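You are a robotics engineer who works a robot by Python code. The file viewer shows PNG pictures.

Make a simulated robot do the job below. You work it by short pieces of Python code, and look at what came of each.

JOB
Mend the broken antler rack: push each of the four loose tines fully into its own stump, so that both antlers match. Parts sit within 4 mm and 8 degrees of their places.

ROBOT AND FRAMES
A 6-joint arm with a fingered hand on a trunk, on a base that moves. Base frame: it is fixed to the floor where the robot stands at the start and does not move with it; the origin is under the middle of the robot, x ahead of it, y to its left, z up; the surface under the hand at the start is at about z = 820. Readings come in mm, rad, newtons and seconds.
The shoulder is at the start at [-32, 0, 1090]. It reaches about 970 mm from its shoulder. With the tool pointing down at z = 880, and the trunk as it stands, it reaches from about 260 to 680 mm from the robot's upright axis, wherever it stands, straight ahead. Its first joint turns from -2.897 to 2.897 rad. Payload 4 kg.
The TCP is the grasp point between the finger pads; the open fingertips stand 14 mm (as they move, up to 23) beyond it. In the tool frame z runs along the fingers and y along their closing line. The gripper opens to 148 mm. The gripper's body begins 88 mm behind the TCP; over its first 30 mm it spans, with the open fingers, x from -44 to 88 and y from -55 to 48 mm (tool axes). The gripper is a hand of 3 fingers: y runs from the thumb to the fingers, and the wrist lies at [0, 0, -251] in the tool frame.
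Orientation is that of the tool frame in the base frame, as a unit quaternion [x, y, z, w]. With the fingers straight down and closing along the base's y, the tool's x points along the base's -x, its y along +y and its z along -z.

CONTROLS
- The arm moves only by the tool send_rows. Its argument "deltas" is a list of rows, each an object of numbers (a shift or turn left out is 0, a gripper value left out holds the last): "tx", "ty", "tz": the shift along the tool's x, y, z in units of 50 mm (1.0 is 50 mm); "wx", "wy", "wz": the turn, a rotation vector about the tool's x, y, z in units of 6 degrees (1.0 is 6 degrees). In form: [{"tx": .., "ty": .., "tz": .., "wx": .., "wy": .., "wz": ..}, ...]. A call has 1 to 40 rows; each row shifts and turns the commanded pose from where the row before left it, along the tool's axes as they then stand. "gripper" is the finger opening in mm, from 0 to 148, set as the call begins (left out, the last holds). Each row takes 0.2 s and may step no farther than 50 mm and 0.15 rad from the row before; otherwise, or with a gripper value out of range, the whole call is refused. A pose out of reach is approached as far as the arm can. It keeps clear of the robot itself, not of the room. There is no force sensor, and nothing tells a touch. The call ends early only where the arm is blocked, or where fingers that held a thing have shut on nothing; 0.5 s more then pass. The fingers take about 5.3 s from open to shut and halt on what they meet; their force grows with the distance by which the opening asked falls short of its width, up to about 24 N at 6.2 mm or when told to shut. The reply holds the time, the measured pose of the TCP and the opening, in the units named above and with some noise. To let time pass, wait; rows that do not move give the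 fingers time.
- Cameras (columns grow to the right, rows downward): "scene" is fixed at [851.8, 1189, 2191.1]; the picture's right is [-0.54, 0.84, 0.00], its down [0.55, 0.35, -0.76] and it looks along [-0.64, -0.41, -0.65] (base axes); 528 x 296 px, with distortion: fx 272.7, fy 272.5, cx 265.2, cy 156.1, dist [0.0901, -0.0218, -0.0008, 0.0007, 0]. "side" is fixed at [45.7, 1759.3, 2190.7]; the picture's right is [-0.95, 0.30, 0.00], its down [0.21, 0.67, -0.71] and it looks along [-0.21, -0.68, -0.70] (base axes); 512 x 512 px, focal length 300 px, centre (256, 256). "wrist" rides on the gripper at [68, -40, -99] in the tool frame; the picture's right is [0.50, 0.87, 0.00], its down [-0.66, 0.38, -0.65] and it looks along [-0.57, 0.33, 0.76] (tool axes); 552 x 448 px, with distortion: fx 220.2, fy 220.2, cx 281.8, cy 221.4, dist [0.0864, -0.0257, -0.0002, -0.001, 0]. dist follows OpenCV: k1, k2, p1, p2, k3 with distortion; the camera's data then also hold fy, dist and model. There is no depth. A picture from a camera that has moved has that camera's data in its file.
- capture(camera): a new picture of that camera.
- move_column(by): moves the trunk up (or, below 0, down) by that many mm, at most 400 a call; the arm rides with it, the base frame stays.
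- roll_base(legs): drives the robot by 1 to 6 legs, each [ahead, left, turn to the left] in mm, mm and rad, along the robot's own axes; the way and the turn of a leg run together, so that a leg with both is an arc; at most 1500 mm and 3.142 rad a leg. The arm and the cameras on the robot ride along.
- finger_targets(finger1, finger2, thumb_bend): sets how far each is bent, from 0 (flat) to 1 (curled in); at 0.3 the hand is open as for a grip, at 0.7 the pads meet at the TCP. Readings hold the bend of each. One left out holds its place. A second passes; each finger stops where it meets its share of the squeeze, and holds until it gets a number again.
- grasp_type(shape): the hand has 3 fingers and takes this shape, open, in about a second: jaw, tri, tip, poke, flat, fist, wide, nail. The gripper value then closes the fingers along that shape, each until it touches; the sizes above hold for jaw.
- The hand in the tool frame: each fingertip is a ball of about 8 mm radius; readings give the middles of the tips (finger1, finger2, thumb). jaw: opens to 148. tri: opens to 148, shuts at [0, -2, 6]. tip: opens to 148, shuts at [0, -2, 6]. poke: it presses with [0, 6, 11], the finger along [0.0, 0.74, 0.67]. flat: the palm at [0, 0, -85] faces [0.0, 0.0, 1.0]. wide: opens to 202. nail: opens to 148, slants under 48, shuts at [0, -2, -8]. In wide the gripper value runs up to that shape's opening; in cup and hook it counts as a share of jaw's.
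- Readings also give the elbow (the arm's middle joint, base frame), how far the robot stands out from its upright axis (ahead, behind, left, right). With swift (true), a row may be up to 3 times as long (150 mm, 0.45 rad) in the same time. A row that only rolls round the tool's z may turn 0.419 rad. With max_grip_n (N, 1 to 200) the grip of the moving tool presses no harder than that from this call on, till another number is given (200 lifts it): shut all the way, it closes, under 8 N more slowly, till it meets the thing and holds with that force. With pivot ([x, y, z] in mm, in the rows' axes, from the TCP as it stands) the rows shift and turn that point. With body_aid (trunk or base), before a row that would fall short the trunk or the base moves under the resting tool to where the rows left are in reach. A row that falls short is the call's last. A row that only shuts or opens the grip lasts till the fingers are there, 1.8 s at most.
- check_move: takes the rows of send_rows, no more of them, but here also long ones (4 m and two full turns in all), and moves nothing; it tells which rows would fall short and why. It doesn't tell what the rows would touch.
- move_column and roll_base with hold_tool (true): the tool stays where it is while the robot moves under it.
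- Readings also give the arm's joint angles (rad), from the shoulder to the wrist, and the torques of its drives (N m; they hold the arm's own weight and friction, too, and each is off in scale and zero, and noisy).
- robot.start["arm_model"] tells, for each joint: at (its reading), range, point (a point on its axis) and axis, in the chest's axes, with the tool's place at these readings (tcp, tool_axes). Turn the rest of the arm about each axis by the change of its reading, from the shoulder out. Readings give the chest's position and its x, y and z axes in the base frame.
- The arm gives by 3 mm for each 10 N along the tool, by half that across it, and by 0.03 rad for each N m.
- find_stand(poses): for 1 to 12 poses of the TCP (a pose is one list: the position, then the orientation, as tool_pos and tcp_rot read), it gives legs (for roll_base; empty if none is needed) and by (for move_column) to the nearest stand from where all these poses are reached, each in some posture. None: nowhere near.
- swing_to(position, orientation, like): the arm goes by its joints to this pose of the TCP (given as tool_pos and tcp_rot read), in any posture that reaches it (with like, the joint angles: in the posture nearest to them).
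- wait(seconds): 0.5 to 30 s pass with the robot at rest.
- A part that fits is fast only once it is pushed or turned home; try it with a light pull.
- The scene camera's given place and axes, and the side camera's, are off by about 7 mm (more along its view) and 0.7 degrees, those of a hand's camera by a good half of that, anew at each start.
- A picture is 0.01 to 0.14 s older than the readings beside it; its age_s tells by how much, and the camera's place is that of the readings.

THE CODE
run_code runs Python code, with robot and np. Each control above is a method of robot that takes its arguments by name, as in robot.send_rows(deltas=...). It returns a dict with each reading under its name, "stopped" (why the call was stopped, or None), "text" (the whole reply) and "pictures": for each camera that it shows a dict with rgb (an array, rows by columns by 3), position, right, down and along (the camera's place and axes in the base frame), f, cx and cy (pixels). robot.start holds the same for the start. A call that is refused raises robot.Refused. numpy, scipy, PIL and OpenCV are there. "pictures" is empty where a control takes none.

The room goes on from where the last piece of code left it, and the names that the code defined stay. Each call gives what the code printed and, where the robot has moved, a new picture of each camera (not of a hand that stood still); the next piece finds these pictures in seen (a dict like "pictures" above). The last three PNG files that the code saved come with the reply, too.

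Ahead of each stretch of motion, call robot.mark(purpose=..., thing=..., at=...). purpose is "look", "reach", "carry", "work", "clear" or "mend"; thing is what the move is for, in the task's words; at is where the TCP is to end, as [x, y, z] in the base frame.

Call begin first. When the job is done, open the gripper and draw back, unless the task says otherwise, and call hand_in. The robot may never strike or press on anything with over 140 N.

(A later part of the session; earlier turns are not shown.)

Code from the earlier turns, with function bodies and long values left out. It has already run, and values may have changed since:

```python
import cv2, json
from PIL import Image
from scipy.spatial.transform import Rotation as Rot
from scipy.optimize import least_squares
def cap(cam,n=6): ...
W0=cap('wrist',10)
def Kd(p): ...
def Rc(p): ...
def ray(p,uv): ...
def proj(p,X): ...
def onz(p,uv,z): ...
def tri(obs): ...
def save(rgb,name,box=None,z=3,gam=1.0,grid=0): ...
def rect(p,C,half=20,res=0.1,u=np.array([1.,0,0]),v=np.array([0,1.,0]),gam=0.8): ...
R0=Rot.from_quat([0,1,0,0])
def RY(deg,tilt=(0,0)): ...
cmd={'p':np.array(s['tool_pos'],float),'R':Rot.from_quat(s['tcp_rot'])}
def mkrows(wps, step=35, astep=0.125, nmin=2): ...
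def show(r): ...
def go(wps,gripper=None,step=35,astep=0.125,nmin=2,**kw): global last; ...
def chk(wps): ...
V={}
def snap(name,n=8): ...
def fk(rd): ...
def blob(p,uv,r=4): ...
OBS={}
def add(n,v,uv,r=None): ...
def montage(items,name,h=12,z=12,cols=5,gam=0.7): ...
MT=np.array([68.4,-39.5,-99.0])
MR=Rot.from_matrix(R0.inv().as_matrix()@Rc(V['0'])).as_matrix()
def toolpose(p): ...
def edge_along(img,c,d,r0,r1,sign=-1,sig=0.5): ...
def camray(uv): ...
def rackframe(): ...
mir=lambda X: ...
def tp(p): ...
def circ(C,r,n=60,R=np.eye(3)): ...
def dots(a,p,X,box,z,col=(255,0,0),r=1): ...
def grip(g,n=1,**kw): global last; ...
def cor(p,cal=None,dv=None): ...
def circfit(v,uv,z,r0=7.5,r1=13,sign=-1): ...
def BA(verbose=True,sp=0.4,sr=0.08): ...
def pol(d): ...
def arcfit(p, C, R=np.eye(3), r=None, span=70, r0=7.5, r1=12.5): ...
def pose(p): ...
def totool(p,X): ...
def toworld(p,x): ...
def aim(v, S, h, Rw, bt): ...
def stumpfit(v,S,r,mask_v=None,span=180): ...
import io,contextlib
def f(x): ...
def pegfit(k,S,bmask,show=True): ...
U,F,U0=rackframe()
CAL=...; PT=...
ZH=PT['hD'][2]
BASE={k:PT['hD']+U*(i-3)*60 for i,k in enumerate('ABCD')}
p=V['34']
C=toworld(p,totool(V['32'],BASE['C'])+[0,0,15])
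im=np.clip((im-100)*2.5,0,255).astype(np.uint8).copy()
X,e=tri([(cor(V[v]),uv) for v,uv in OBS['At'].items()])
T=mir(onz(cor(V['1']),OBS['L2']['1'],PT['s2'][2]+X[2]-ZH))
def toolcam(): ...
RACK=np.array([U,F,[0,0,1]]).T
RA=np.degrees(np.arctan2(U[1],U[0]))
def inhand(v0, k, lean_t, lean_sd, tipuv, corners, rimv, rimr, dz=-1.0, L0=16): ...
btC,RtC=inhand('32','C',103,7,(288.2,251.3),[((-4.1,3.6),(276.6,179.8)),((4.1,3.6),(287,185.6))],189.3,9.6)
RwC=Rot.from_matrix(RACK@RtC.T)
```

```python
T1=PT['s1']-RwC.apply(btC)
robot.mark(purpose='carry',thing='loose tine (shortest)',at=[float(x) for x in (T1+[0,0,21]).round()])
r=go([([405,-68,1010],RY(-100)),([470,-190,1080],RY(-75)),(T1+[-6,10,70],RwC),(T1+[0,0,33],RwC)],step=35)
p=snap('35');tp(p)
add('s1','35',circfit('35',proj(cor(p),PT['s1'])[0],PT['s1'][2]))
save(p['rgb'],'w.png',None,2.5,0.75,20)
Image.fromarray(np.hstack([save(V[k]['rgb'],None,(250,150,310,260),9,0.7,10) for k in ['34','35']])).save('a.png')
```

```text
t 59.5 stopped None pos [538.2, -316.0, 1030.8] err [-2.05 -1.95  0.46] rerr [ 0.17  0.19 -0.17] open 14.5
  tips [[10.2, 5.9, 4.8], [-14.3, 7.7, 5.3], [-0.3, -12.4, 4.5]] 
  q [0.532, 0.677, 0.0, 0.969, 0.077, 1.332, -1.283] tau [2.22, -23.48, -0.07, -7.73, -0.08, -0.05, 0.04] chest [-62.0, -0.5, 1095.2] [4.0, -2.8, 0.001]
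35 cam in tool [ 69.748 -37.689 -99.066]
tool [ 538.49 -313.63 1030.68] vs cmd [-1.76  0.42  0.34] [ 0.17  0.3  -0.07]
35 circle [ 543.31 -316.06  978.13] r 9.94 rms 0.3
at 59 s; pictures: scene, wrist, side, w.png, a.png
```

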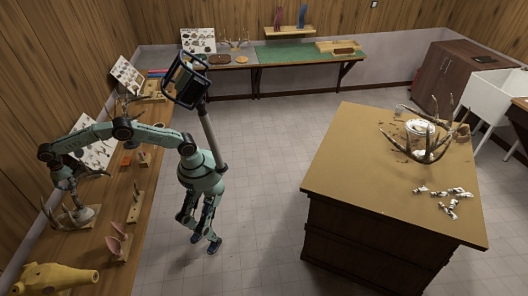

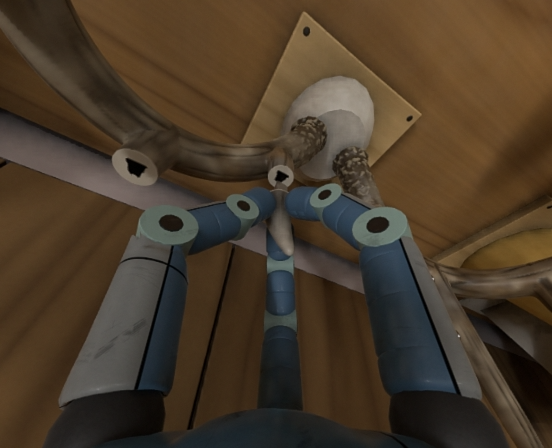

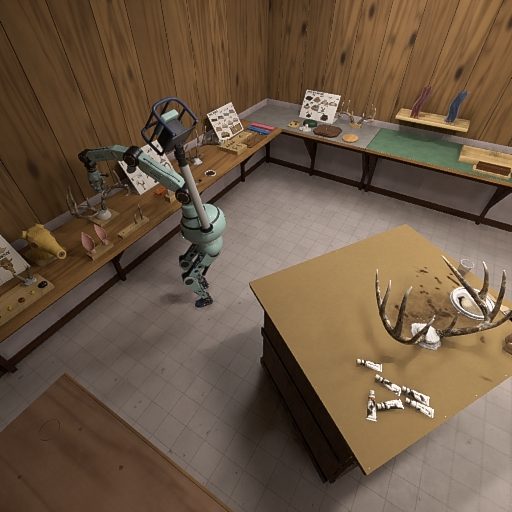

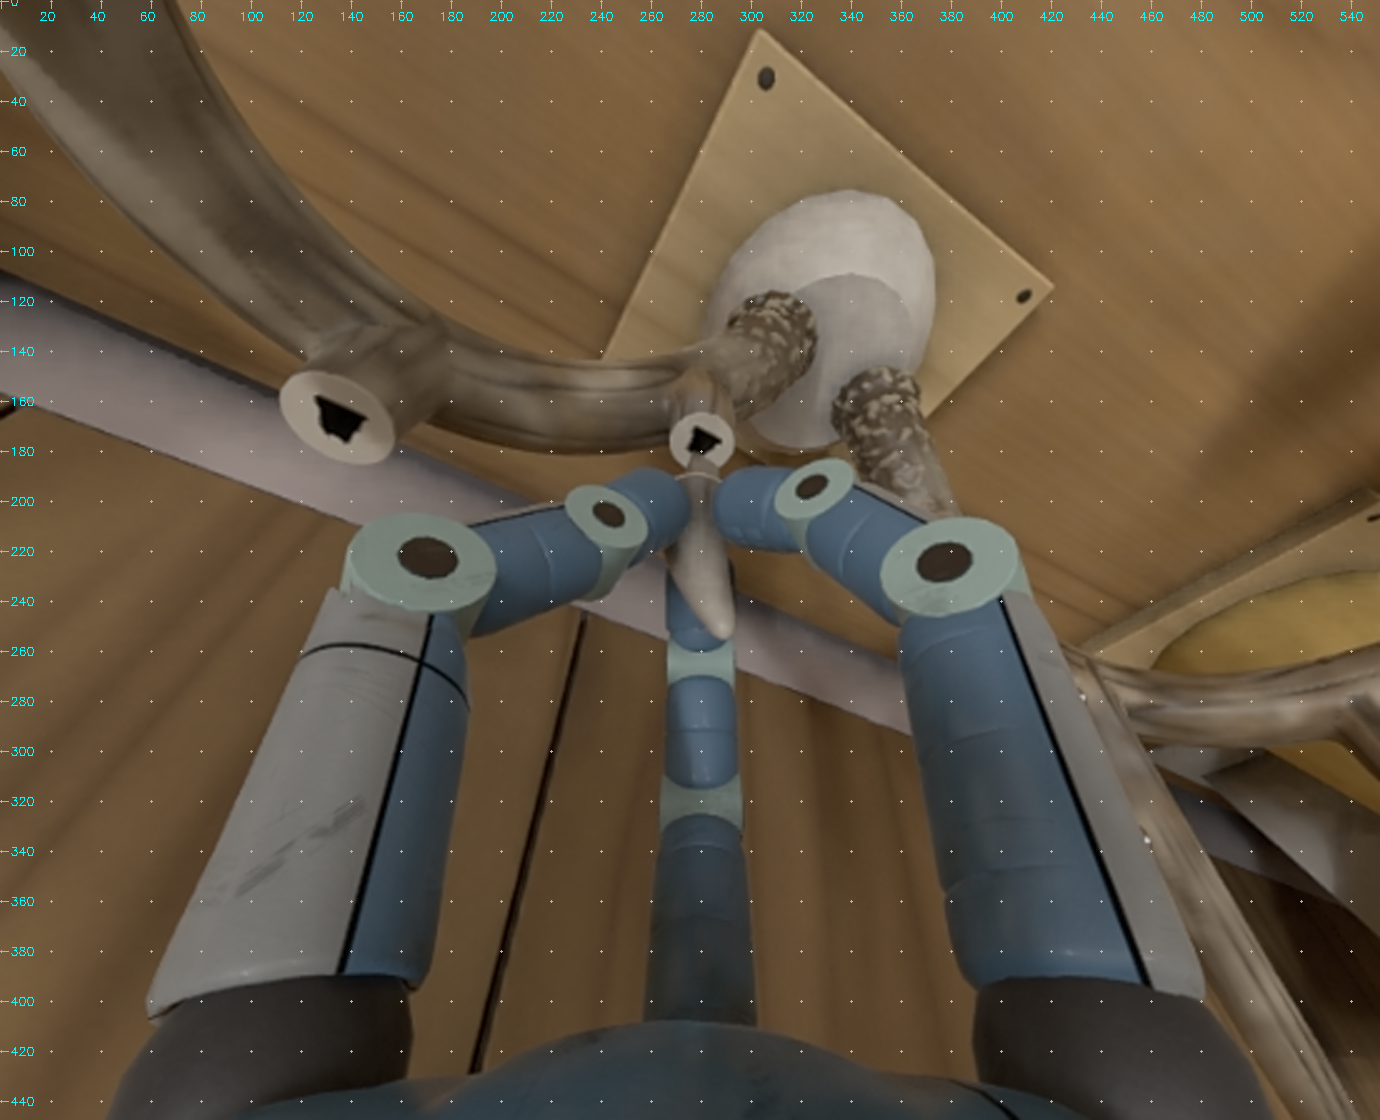

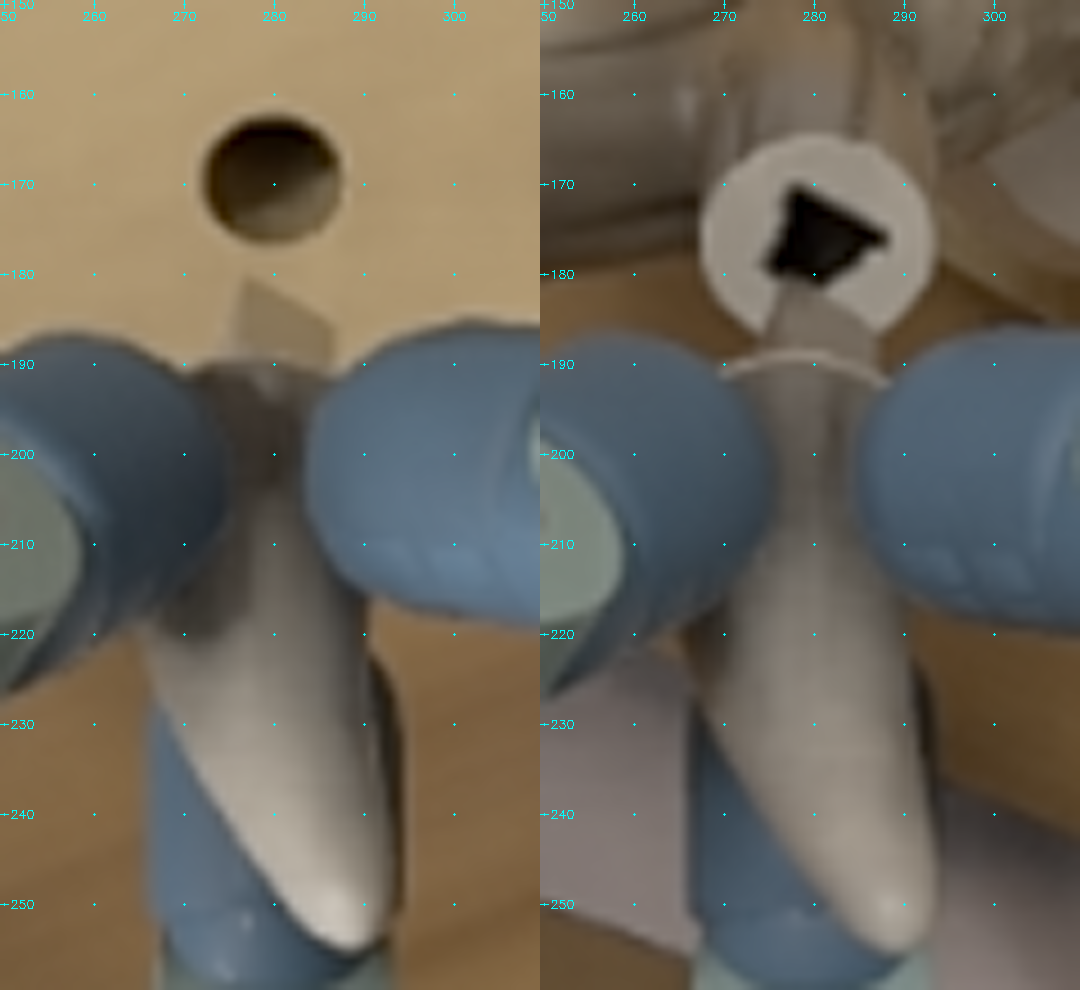

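```python
add('s2','35',circfit('35',proj(cor(p),PT['s2'])[0],PT['s2'][2]));add('p1','35',(306,30.7),6.5);add('p2','35',(409,118),5)
with contextlib.redirect_stdout(io.StringIO()): CAL,PT=BA(False,sp=0.7,sr=0.06)
ZH=PT['hD'][2]; BASE={k:PT['hD']+U*(i-3)*60 for i,k in enumerate('ABCD')}
print(CAL,PT['s1'],PT['s2'],V['35']['dv'])
btC,RtC=inhand('32','C',103,7,(288.6,251.5),[((-4.1,3.6),(276.8,179.8)),((4.1,3.6),(287.1,185.6))],188.8,9.6)
S=stumpfit('35',PT['s1'],9.9,span=130); e=toworld(V['35'],btC)-S; print(e)
r=go([(cmd['p']-e*[0.8,0.8,1]+[0,0,20],cmd['R'])],step=5)
p=snap('36');tp(p)
def overlay(v,S,b,R,L=17.2,box=(258,160,304,200),z=22):
    p=V[v];a=save(p['rgb'],None,box,z,0.7,5)
    pc=np.array([[-4.1,3.6,-L],[4.1,3.6,-L],[2,-4.2,-L],[-2,-4.2,-L]])
    Wp=toworld(p,b+pc@R.T); dots(a,cor(p),Wp,box,z,(255,0,0),3); Wp[:,2]=S[2]; dots(a,cor(p),Wp,box,z,(0,255,0),3)
    print('peg end - mouth',(toworld(p,b+R@[0,0,-L])-S).round(2)); return a
S=stumpfit('36',PT['s1'],9.9,span=85)
Image.fromarray(overlay('36',S,btC,RtC)).save('a.png')
```

```text
35 circle [ 494.08 -380.68 1016.5 ] r 10.82 rms 0.15
[ 2.484  0.13   3.133 -0.342 -0.15   0.151] [ 543.289 -316.404  978.118] [ 493.942 -381.504 1016.308] [-0.236 -0.27   0.322 -0.    -0.021 -0.021]
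x [ -0.74  -0.95  -1.09   2.33  -0.39  -0.59 108.44  16.5 ] sd [0.4 0.3 0.7 0.8 0.4 2.3 3.2 0.6] res [ 0.   0.1  0.3  0.6 -0.2 -0.5 -0.2 -0.1 -0.2  0.8  0.3 -0.5 -0.6]
stump [ 543.17 -316.36  978.12] vs [-0.12  0.04  0.  ] rms 0.1
[-2.406  0.352 33.797]
t 60.7 stopped None pos [541.1, -312.9, 1015.8] err [-1.08  1.43 -0.75] rerr [ 0.03 -0.12 -0.22] open 14.1
  tips [[10.2, 5.9, 4.8], [-14.3, 7.7, 5.3], [-0.3, -12.4, 4.5]] 
  q [0.525, 0.691, 0.0, 0.986, 0.075, 1.299, -1.278] tau [2.23, -23.09, -0.12, -7.42, -0.02, -0.12, 0.0] chest [-62.1, -0.4, 1095.2] [4.0, -2.8, 0.001]
36 cam in tool [ 68.807 -39.048 -99.734]
tool [ 540.68 -311.96 1016.07] vs cmd [-1.5   2.37 -0.48] [ 0.15  0.17 -0.14]
stump [ 541.87 -315.83  978.12] vs [-1.42  0.58  0.  ] rms 0.11
peg end - mouth [1.12 1.86 1.64]
at 61 s; pictures: scene, wrist, side, a.png
```

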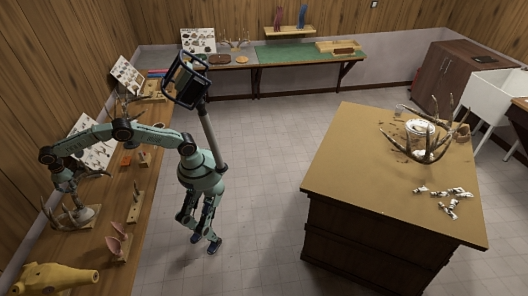

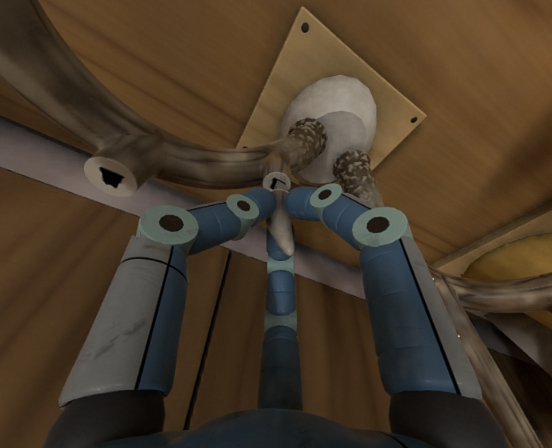

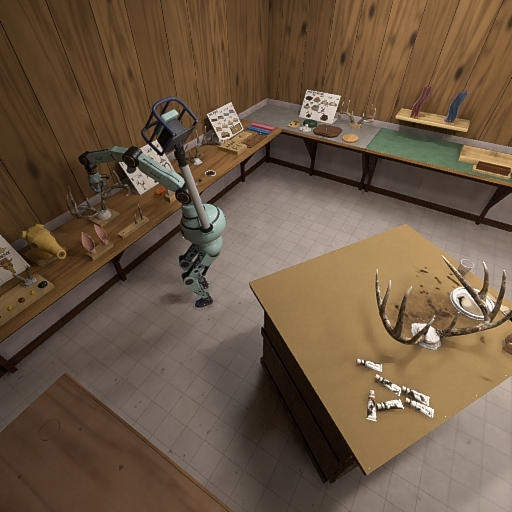

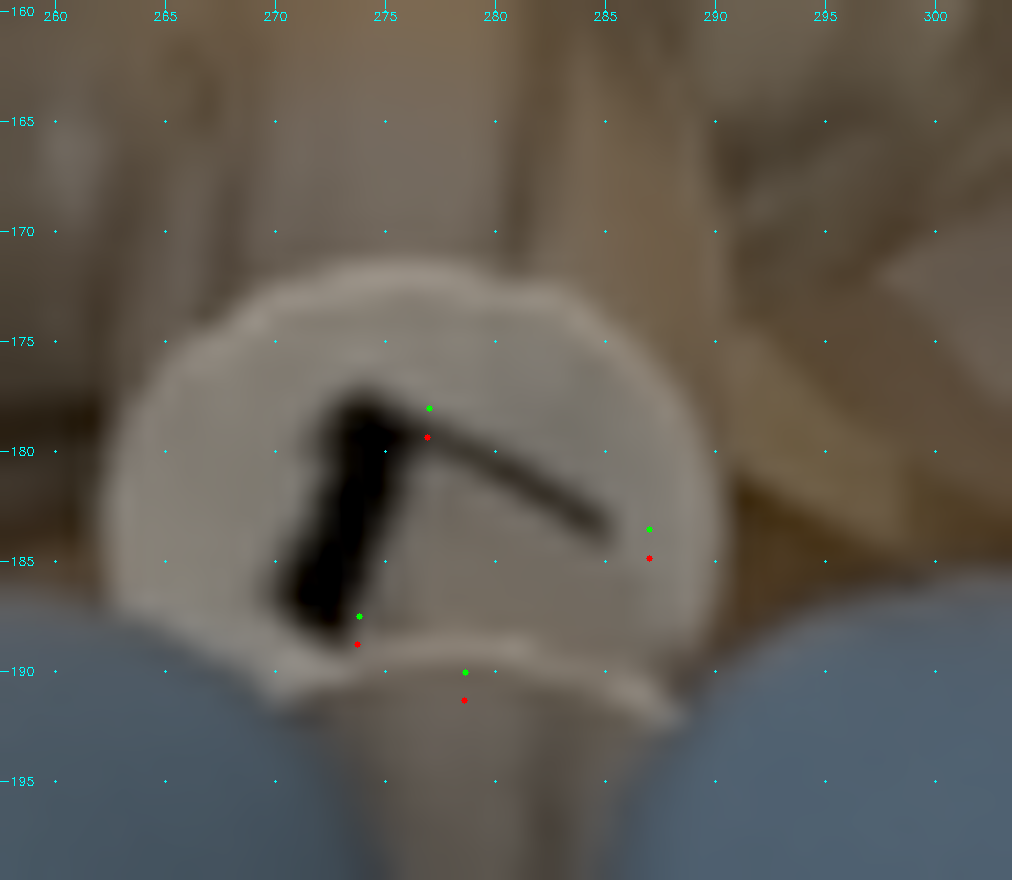

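```python
robot.mark(purpose='work',thing='loose tine (shortest) into its stump',at=[float(x) for x in T1.round()])
r=go([(cmd['p']+[-1.0,-1.7,0],cmd['R'])],nmin=1,step=5)
p=snap('37');tp(p)
S=stumpfit('37',PT['s1'],9.9,span=85); ims=[overlay('37',S,btC,RtC,16.5,z=15)]
e=toworld(p,btC+RtC@[0,0,-16.5])-S
if np.hypot(*e[:2])<1.0:
    r=go([(cmd['p']-e*[0.7,0.7,0]+[0,0,-1.5],cmd['R']),(cmd['p']-e*[0.7,0.7,0]+[0,0,-8],cmd['R'])],step=2.5)
    p=snap('38');tp(p); ims.append(overlay('38',PT['s1'],btC,RtC,16.5,z=15))
Image.fromarray(np.hstack(ims)).save('a.png')
```

```text
t 61.3 stopped None pos [540.4, -317.3, 1016.9] err [-0.78 -1.27  0.35] rerr [ 0.03 -0.12 -0.22] open 14.6
  tips [[10.2, 5.9, 4.8], [-14.3, 7.7, 5.3], [-0.3, -12.4, 4.5]] 
  q [0.529, 0.691, 0.0, 0.988, 0.077, 1.297, -1.281] tau [2.07, -23.22, -0.1, -7.37, -0.03, -0.11, 0.0] chest [-62.2, -0.5, 1095.2] [4.0, -2.8, 0.001]
37 cam in tool [ 69.457 -39.434 -98.755]
tool [ 539.49 -316.29 1016.37] vs cmd [-1.69 -0.26 -0.18] [ 0.08  0.05 -0.15]
stump [ 542.19 -318.09  978.12] vs [-1.1  -1.69  0.  ] rms 0.12
peg end - mouth [-0.3  -0.26  2.65]
t 62.8 stopped None pos [540.5, -316.0, 1008.7] err [-0.89 -0.15  0.15] rerr [ 0.03 -0.12 -0.22] open 14.1
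  tips [[10.2, 5.9, 4.8], [-13.0, 8.1, 5.8], [-0.3, -12.4, 4.5]] 
  q [0.525, 0.695, 0.0, 1.002, 0.075, 1.278, -1.279] tau [1.81, -23.01, -0.07, -7.27, 0.01, 0.12, 0.04] chest [-62.1, -0.5, 1095.2] [4.0, -2.8, 0.001]
38 cam in tool [ 69.116 -38.003 -98.239]
tool [ 540.82 -314.34 1007.63] vs cmd [-0.57  1.51 -0.92] [ 0.1   0.07 -0.2 ]
peg end - mouth [-0.08  0.02 -6.09]
at 63 s; pictures: scene, wrist, side, a.png
```

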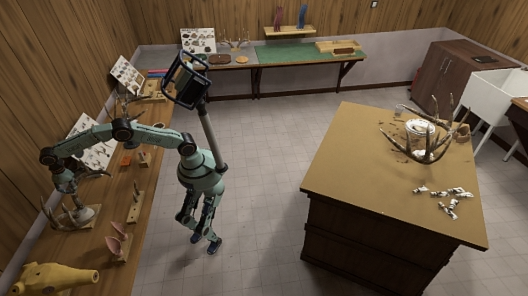

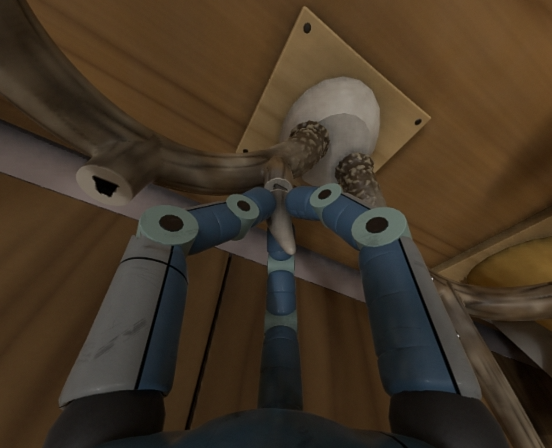

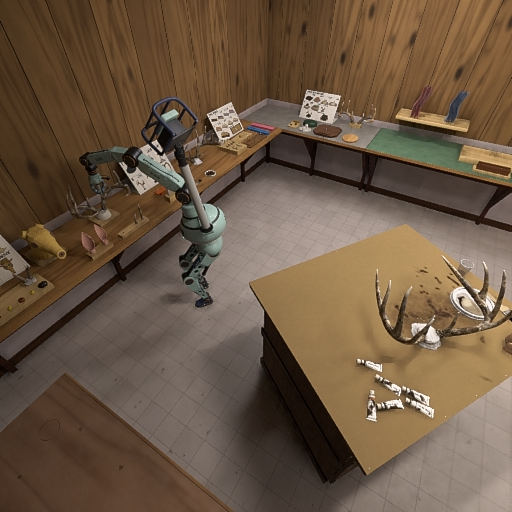

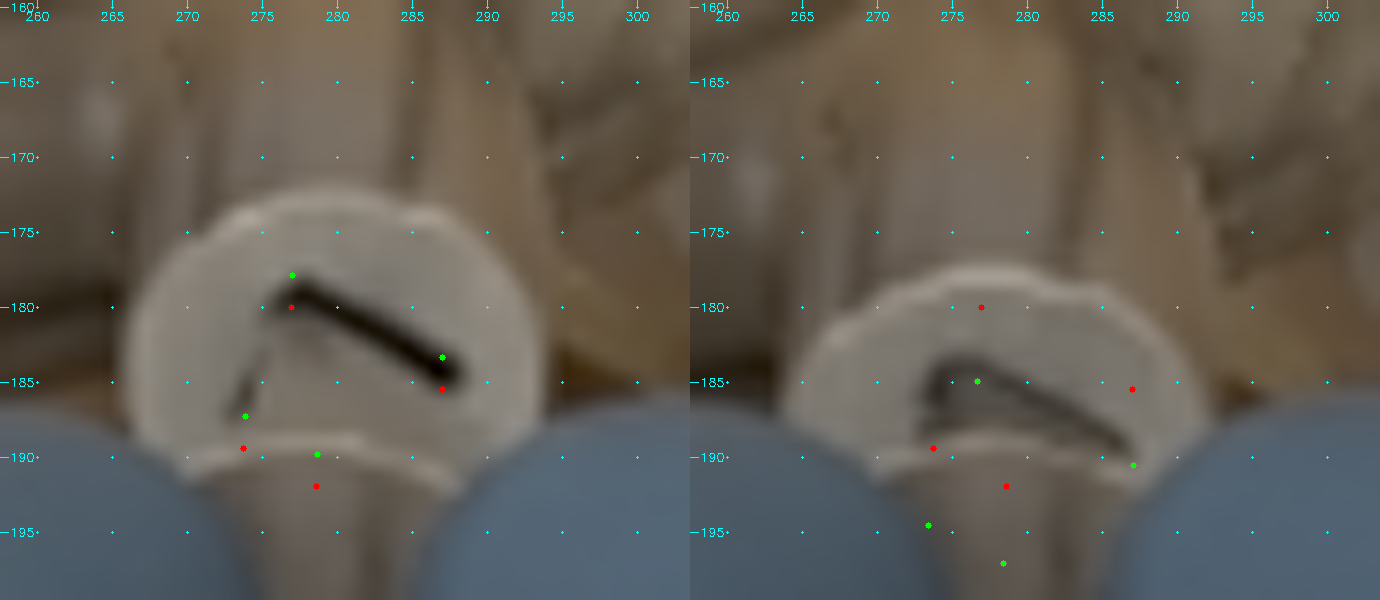

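```python
r=go([(cmd['p']+[-0.3,-0.4,-4],cmd['R']),(cmd['p']+[-0.2,-0.4,-21.5],cmd['R'])],step=4)
p=snap('39');tp(p);print(toworld(p,btC)-PT['s1'])
Image.fromarray(np.hstack([save(V[k]['rgb'],None,(250,160,310,270),9,0.7,10) for k in ['38','39']])).save('a.png')
```

```text
t 64.5 stopped None pos [539.8, -314.9, 995.6] err [-1.39  1.35  8.55] rerr [-0.11 -0.44 -0.17] open 14.6
  tips [[10.2, 5.9, 4.8], [-13.0, 8.1, 5.8], [-0.3, -12.4, 4.5]] 
  q [0.525, 0.703, 0.0, 1.023, 0.077, 1.241, -1.281] tau [0.54, -11.65, -0.14, -2.01, 0.05, -0.39, 0.06] chest [-62.9, -0.2, 1095.1] [3.9, -2.8, 0.001]
39 cam in tool [  67.548  -39.14  -100.677]
tool [ 540.32 -315.24  997.09] vs cmd [-0.87  1.01 10.04] [-0.14 -0.26 -0.13]
[-0.305 -1.022 -0.112]
at 65 s; pictures: scene, wrist, side, a.png
```

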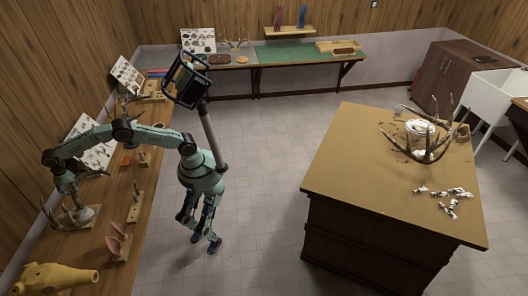

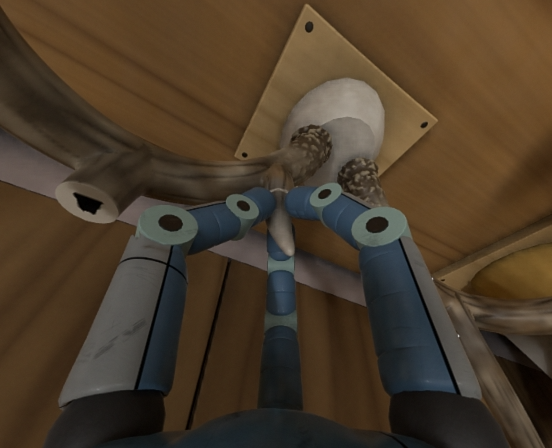

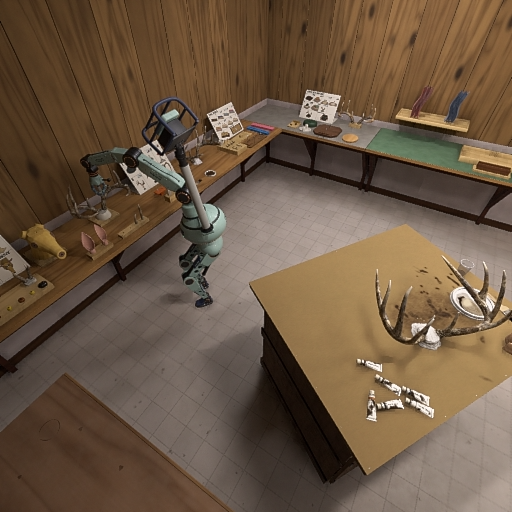

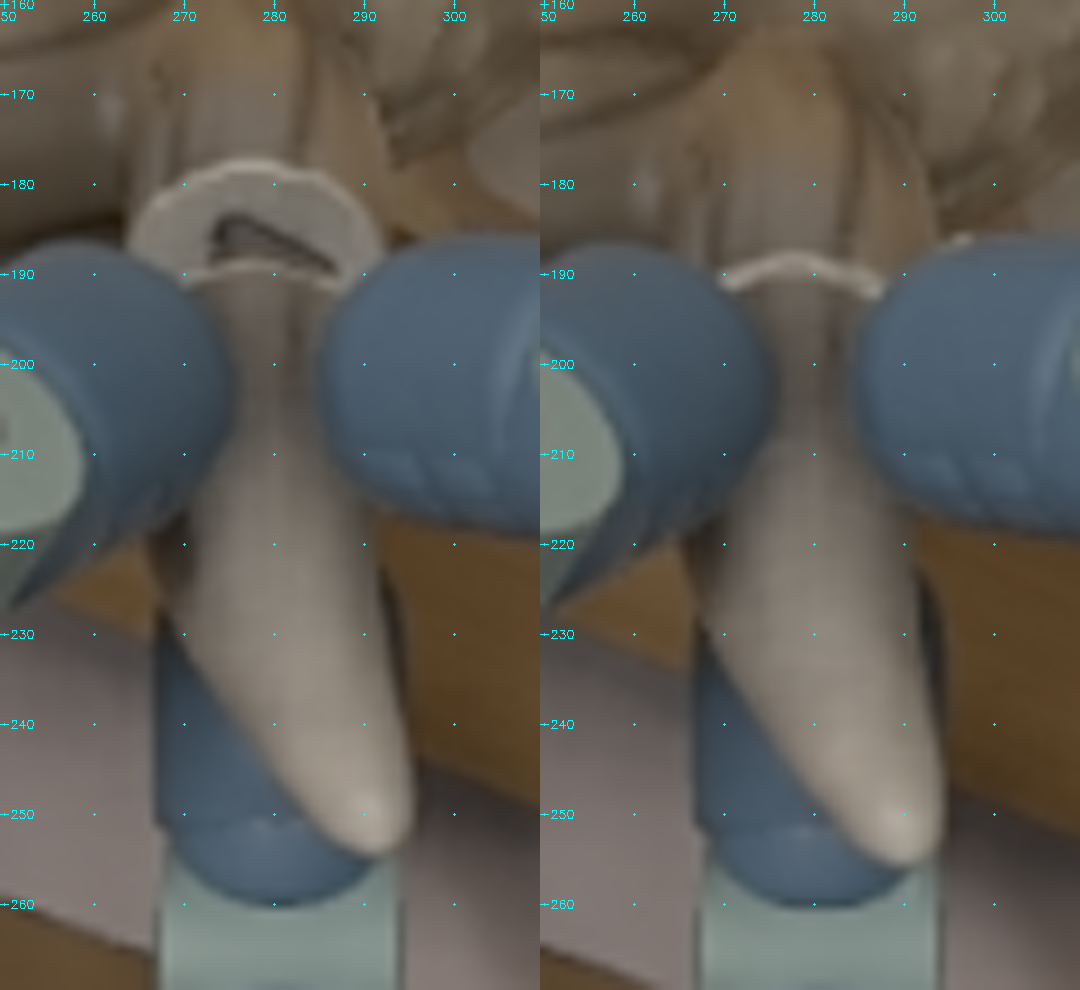

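```python
robot.mark(purpose='work',thing='light pull on the seated tine',at=[541,-316,1000])
ks=['39']
for i,z in enumerate([997,998.3,999.6,1000.9]):
    r=go([([541.0,-316.1,z],cmd['R'])],step=6,nmin=1)
    k=f'40{i}';p=snap(k);tp(p);ks.append(k)
    if r['joint torques'][1]<-24.6: break
Image.fromarray(np.hstack([save(V[k]['rgb'],None,(262,170,300,262),8,0.7,10) for k in ks])).save('a.png')
```

```text
t 65.5 stopped None pos [540.6, -315.6, 996.7] err [-0.4  0.5 -0.3] rerr [ 0.07 -0.02 -0.07] open 14.7
  tips [[10.0, 4.3, 4.6], [-12.4, 7.4, 4.6], [-0.3, -12.4, 4.5]] 
  q [0.525, 0.705, 0.0, 1.014, 0.077, 1.255, -1.281] tau [2.77, -21.43, -0.14, -7.62, -0.28, -0.55, 0.03] chest [-62.7, 0.6, 1093.8] [4.0, -2.8, 0.001]
400 cam in tool [ 68.935 -39.218 -99.772]
tool [ 540.31 -315.25  997.43] vs cmd [-0.69  0.85  0.43] [-0.04  0.04 -0.12]
t 66.0 stopped None pos [540.4, -315.5, 996.8] err [-0.6  0.6 -1.5] rerr [ 0.07 -0.02 -0.07] open 14.6
  tips [[10.0, 4.3, 4.6], [-14.0, 7.5, 4.6], [-0.3, -12.4, 4.5]] 
  q [0.525, 0.705, 0.0, 1.016, 0.077, 1.255, -1.281] tau [2.13, -23.3, -0.12, -7.34, -0.13, -0.18, 0.03] chest [-62.4, 0.3, 1093.9] [4.0, -2.8, 0.001]
401 cam in tool [ 68.861 -39.144 -99.97 ]
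tool [ 540.12 -315.12  997.65] vs cmd [-0.88  0.98 -0.65] [-0.02  0.09 -0.12]
t 66.5 stopped None pos [541.5, -315.9, 998.6] err [ 0.5  0.2 -1. ] rerr [ 0.07 -0.02 -0.07] open 14.6
  tips [[10.0, 4.3, 4.6], [-14.0, 7.5, 4.6], [-0.3, -12.4, 4.5]] 
  q [0.525, 0.702, 0.0, 1.018, 0.077, 1.255, -1.283] tau [3.15, -23.16, -0.19, -7.39, -0.4, 0.1, 0.02] chest [-62.5, 0.0, 1095.1] [4.0, -2.8, 0.001]
402 cam in tool [ 70.155 -39.627 -98.609]
tool [ 540.06 -314.7   998.02] vs cmd [-0.94  1.4  -1.58] [ 0.11  0.07 -0.12]
t 67.2 stopped None pos [541.0, -315.3, 999.2] err [ 0.   0.8 -1.7] rerr [ 0.07 -0.02 -0.07] open 14.6
  tips [[10.0, 4.3, 4.6], [-14.0, 7.5, 4.6], [-0.3, -12.4, 4.5]] 
  q [0.525, 0.702, 0.0, 1.012, 0.077, 1.26, -1.281] tau [2.33, -22.81, -0.16, -7.8, -0.27, 0.06, 0.06] chest [-62.7, -0.1, 1095.1] [4.0, -2.8, 0.001]
403 cam in tool [ 68.836 -38.789 -98.968]
tool [ 540.95 -314.52  998.94] vs cmd [-0.05  1.58 -1.96] [ 0.13  0.13 -0.15]
at 67 s; pictures: scene, wrist, side, a.png
```

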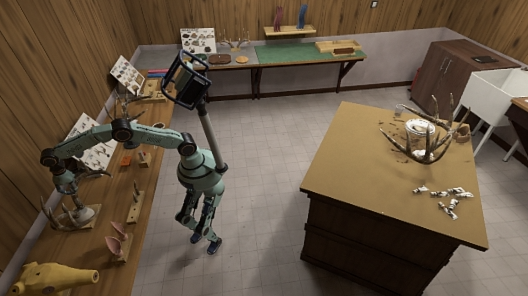

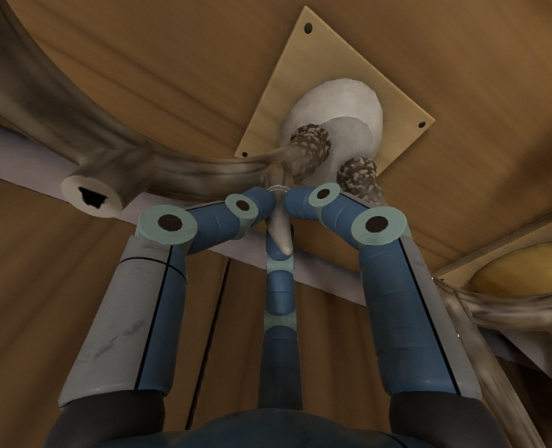

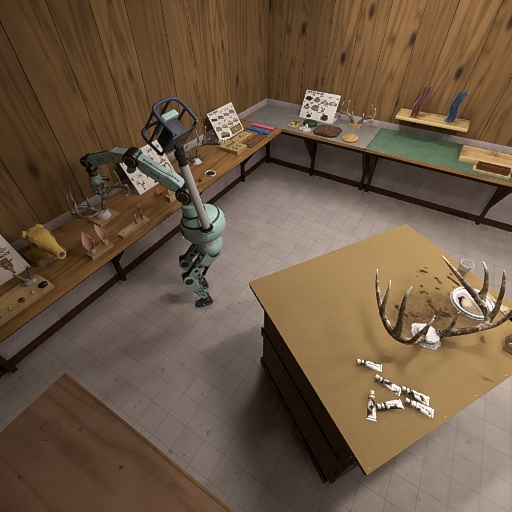

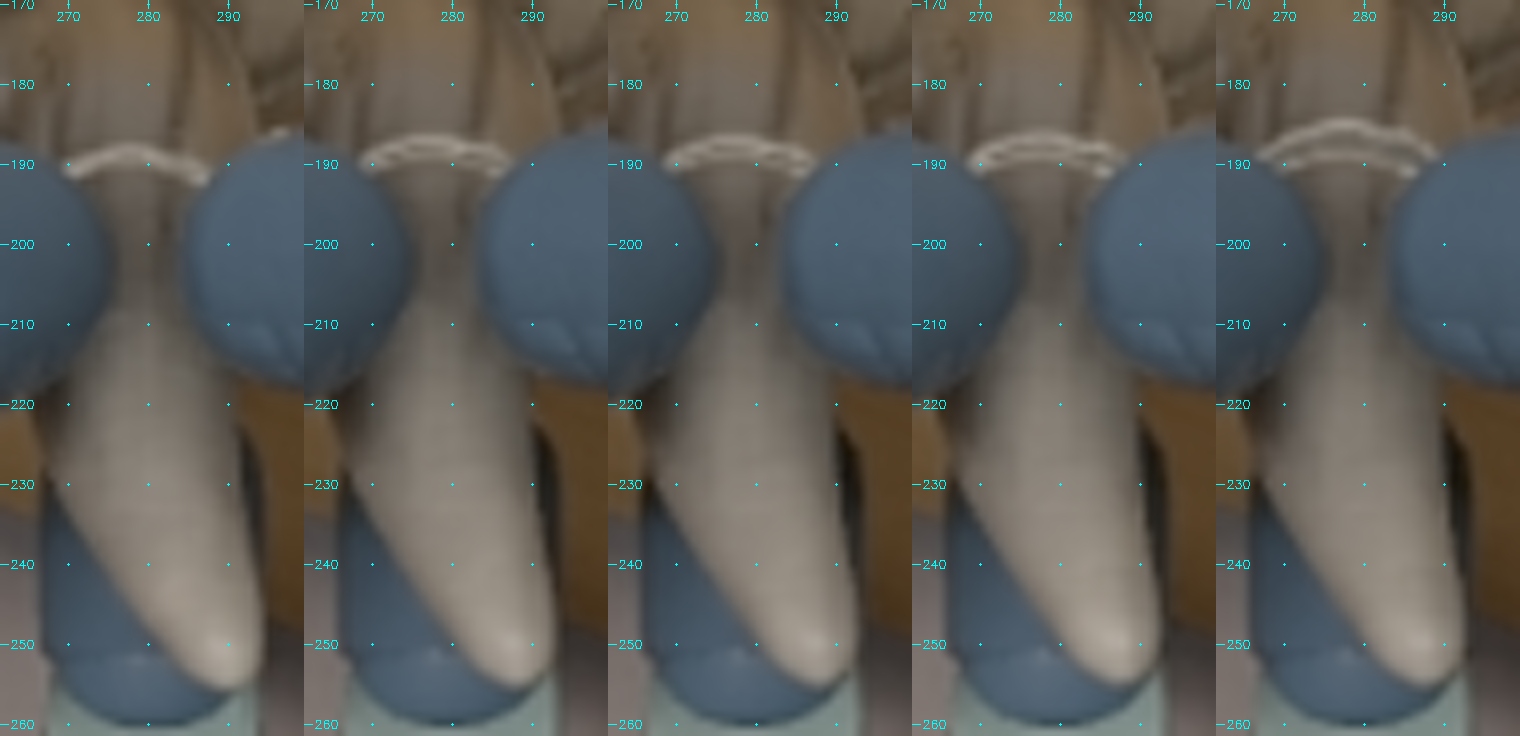

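```python
robot.mark(purpose='work',thing='loose tine (shortest) into its stump',at=[541,-316,996])
r=go([([541.4,-316.0,984],cmd['R'])],step=5)
p=snap('41');tp(p)
robot.mark(purpose='clear',thing='seated tine',at=[538,-312,1065])
r=go([([541.1,-315.8,995.5],cmd['R'])],step=8)
r=grip(36)
p=snap('42');tp(p)
r=go([([540.5,-315,1030],cmd['R']),([535,-308,1070],cmd['R'])],step=28)
p=snap('43');tp(p)
Image.fromarray(np.hstack([save(V[k]['rgb'],None,(250,135,310,270),8,0.7,10) for k in ['41','42','43']])).save('a.png')
save(p['rgb'],'w.png',None,2.5,0.75,20)
```

```text
t 68.3 stopped None pos [540.4, -315.8, 996.7] err [-1.   0.2 12.7] rerr [-0.27 -0.24 -0.17] open 15.3
  tips [[10.0, 4.3, 4.6], [-12.6, 6.4, 5.2], [-0.3, -12.4, 4.5]] 
  q [0.524, 0.705, 0.0, 1.023, 0.075, 1.239, -1.279] tau [1.57, -7.38, -0.04, -0.73, -0.07, -0.86, -0.02] chest [-63.5, 2.6, 1094.3] [4.0, -2.8, 0.001]
41 cam in tool [ 69.904 -38.486 -98.17 ]
tool [ 540.42 -313.78  995.96] vs cmd [-0.98  2.22 11.96] [-0.19 -0.37 -0.1 ]
t 69.2 stopped None pos [539.8, -313.0, 996.6] err [-1.3  2.8  1.1] rerr [-0.02 -0.23 -0.17] open 15.2
  tips [[10.0, 4.3, 4.6], [-13.5, 7.7, 5.4], [-0.3, -12.4, 4.5]] 
  q [0.525, 0.7, 0.0, 1.026, 0.077, 1.244, -1.281] tau [2.94, -18.7, -0.04, -4.86, -0.64, 0.44, 0.04] chest [-63.3, 0.7, 1093.3] [4.0, -2.8, 0.001]
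t 70.4 stopped None pos [539.3, -316.6, 995.6] err [-1.8 -0.8  0.1] rerr [ 0.07 -0.02 -0.07] open 36.3
  tips [[22.9, 13.1, 5.1], [-22.7, 12.6, 6.2], [-0.2, -26.5, 6.1]] 
  q [0.527, 0.705, 0.0, 1.023, 0.077, 1.246, -1.283] tau [1.96, -22.92, -0.16, -7.67, -0.06, 0.0, 0.03] chest [-63.0, 0.3, 1093.4] [4.0, -2.8, 0.001]
42 cam in tool [ 68.573 -38.211 -99.159]
tool [ 539.86 -315.57  995.53] vs cmd [-1.24  0.23  0.03] [ 0.09  0.14 -0.07]
t 71.7 stopped None pos [534.5, -305.5, 1067.4] err [-0.5  2.5 -2.6] rerr [ 0.07 -0.02 -0.07] open 35.7
  tips [[22.9, 13.1, 5.1], [-22.7, 12.6, 6.2], [0.2, -25.2, 6.3]] 
  q [0.529, 0.634, 0.0, 0.941, 0.073, 1.398, -1.272] tau [1.95, -21.75, -0.15, -7.78, -0.02, 0.02, 0.03] chest [-63.0, 0.3, 1093.4] [4.0, -2.8, 0.001]
43 cam in tool [ 67.962 -40.945 -98.946]
tool [ 533.49 -306.99 1067.21] vs cmd [-1.51  1.01 -2.79] [ 0.02  0.11 -0.15]
at 72 s; pictures: scene, wrist, side, a.png, w.png
```

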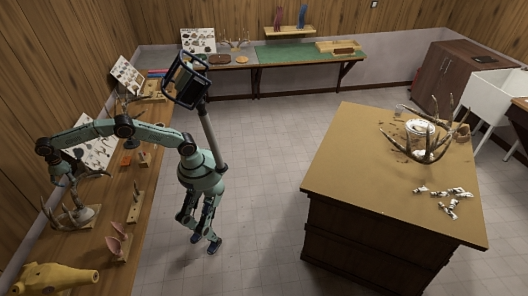

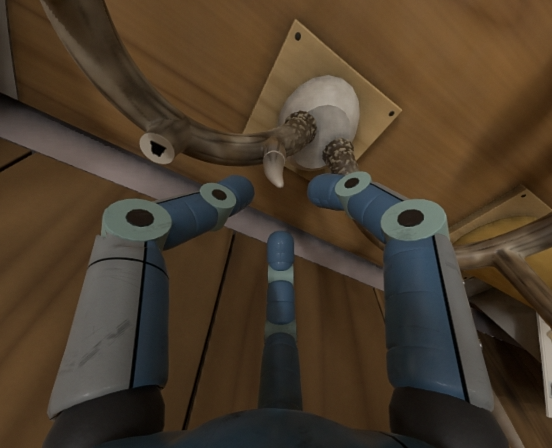

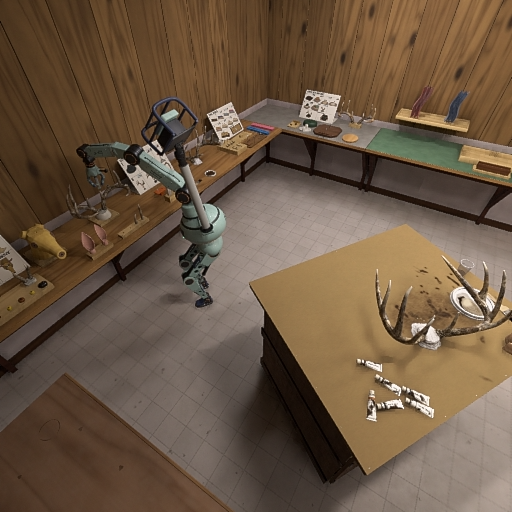

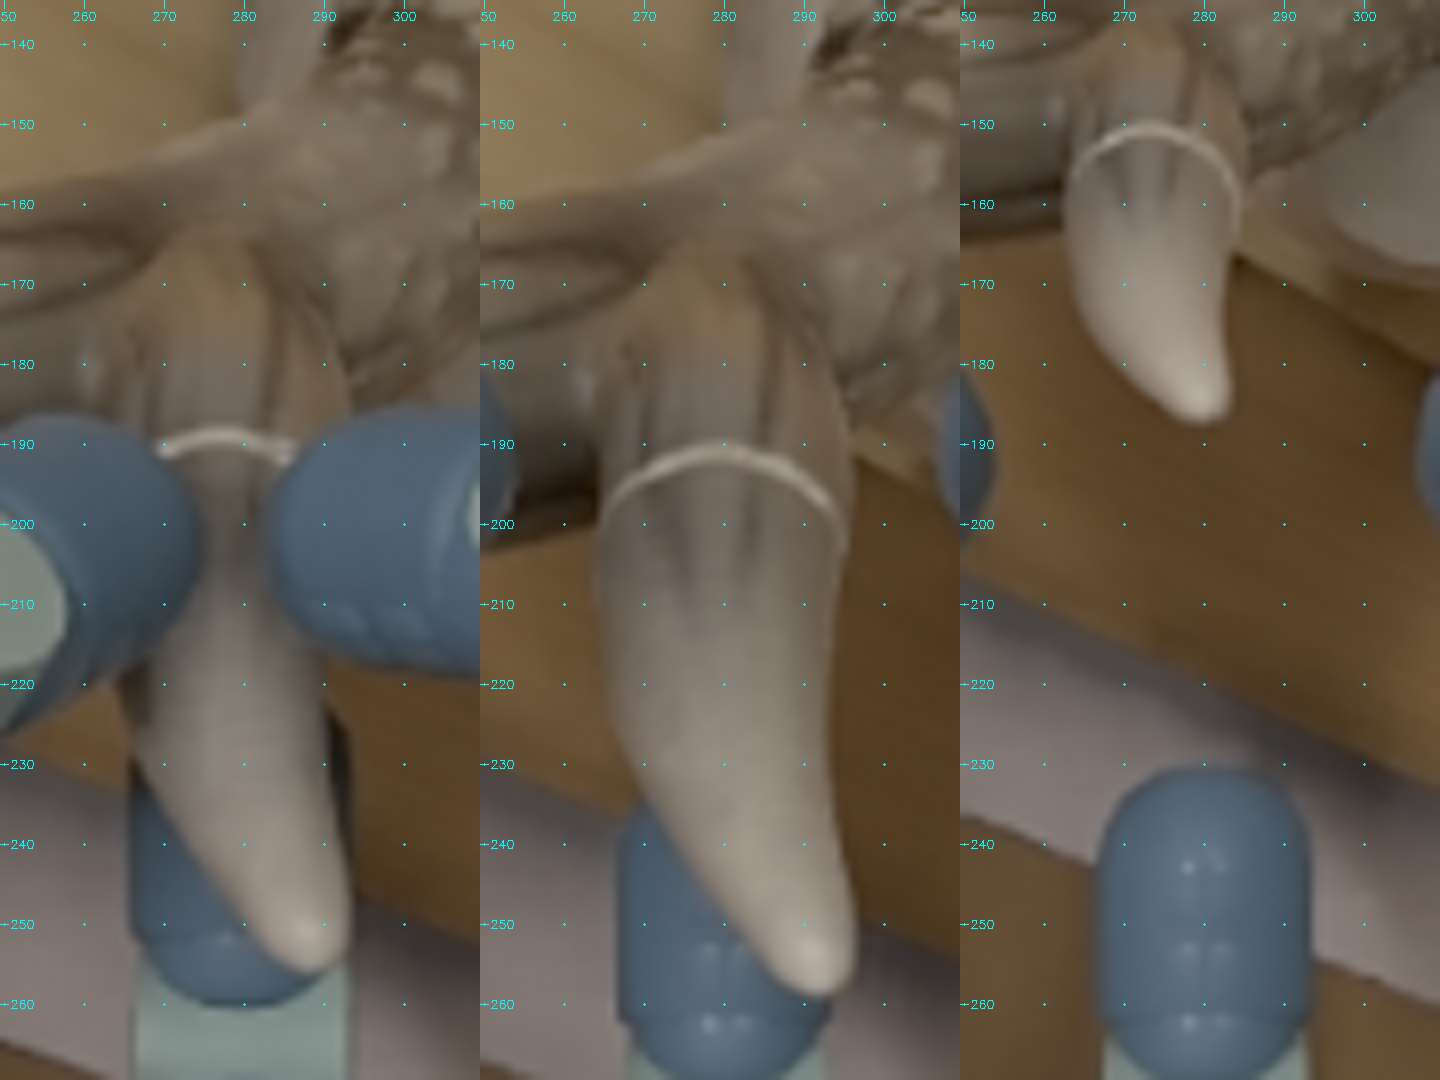

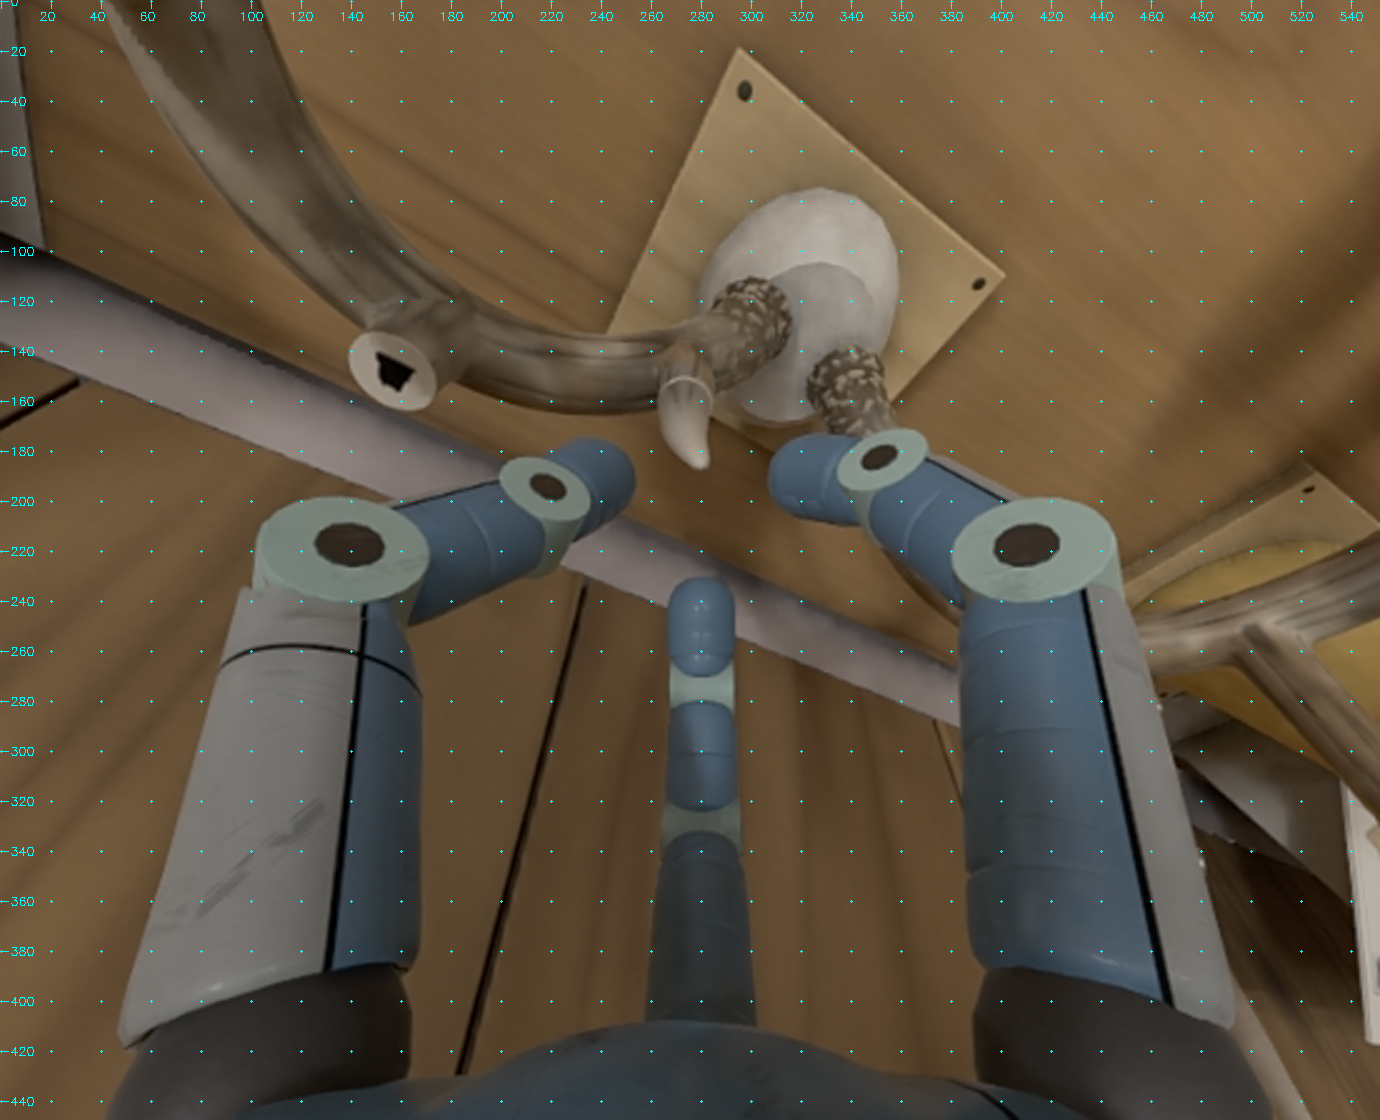

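```python
dA=PT['At']-BASE['A'];print(pol(dA))
ims=[]
for v,box,z in [('0',(265,50,315,110),10),('6',(145,0,220,60),10),('34',(0,290,110,440),4)]:
    a=save(V[v]['rgb'],None,box,z,0.7); t=np.linspace(0,1,15)
    for n,c in [(2,(255,0,0)),(2.6,(0,255,0))]: dots(a,cor(V[v]),BASE['A']+np.c_[dA[0]*t**n,dA[1]*t**n,dA[2]*t],box,z,c,2)
    ims.append(a)
Image.fromarray(np.hstack(ims)).save('a.png')
dB=PT['Bt']-BASE['B'];print(pol(dB));ims=[]
for v,box,z in [('32',(155,215,235,335),5),('5',(0,0,160,120),5)]:
    a=save(V[v]['rgb'],None,box,z,0.7)
    for n,c in [(2,(255,0,0)),(2.6,(0,255,0))]: dots(a,cor(V[v]),BASE['B']+np.c_[dB[0]*t**n,dB[1]*t**n,dB[2]*t],box,z,c,2)
    ims.append(a)
Image.fromarray(np.hstack(ims)).save('b.png')
```

```text
(25.2, 97.8, 140.6)
(14.4, -139.3, 72.2)
at 72 s; pictures: a.png, b.png
```

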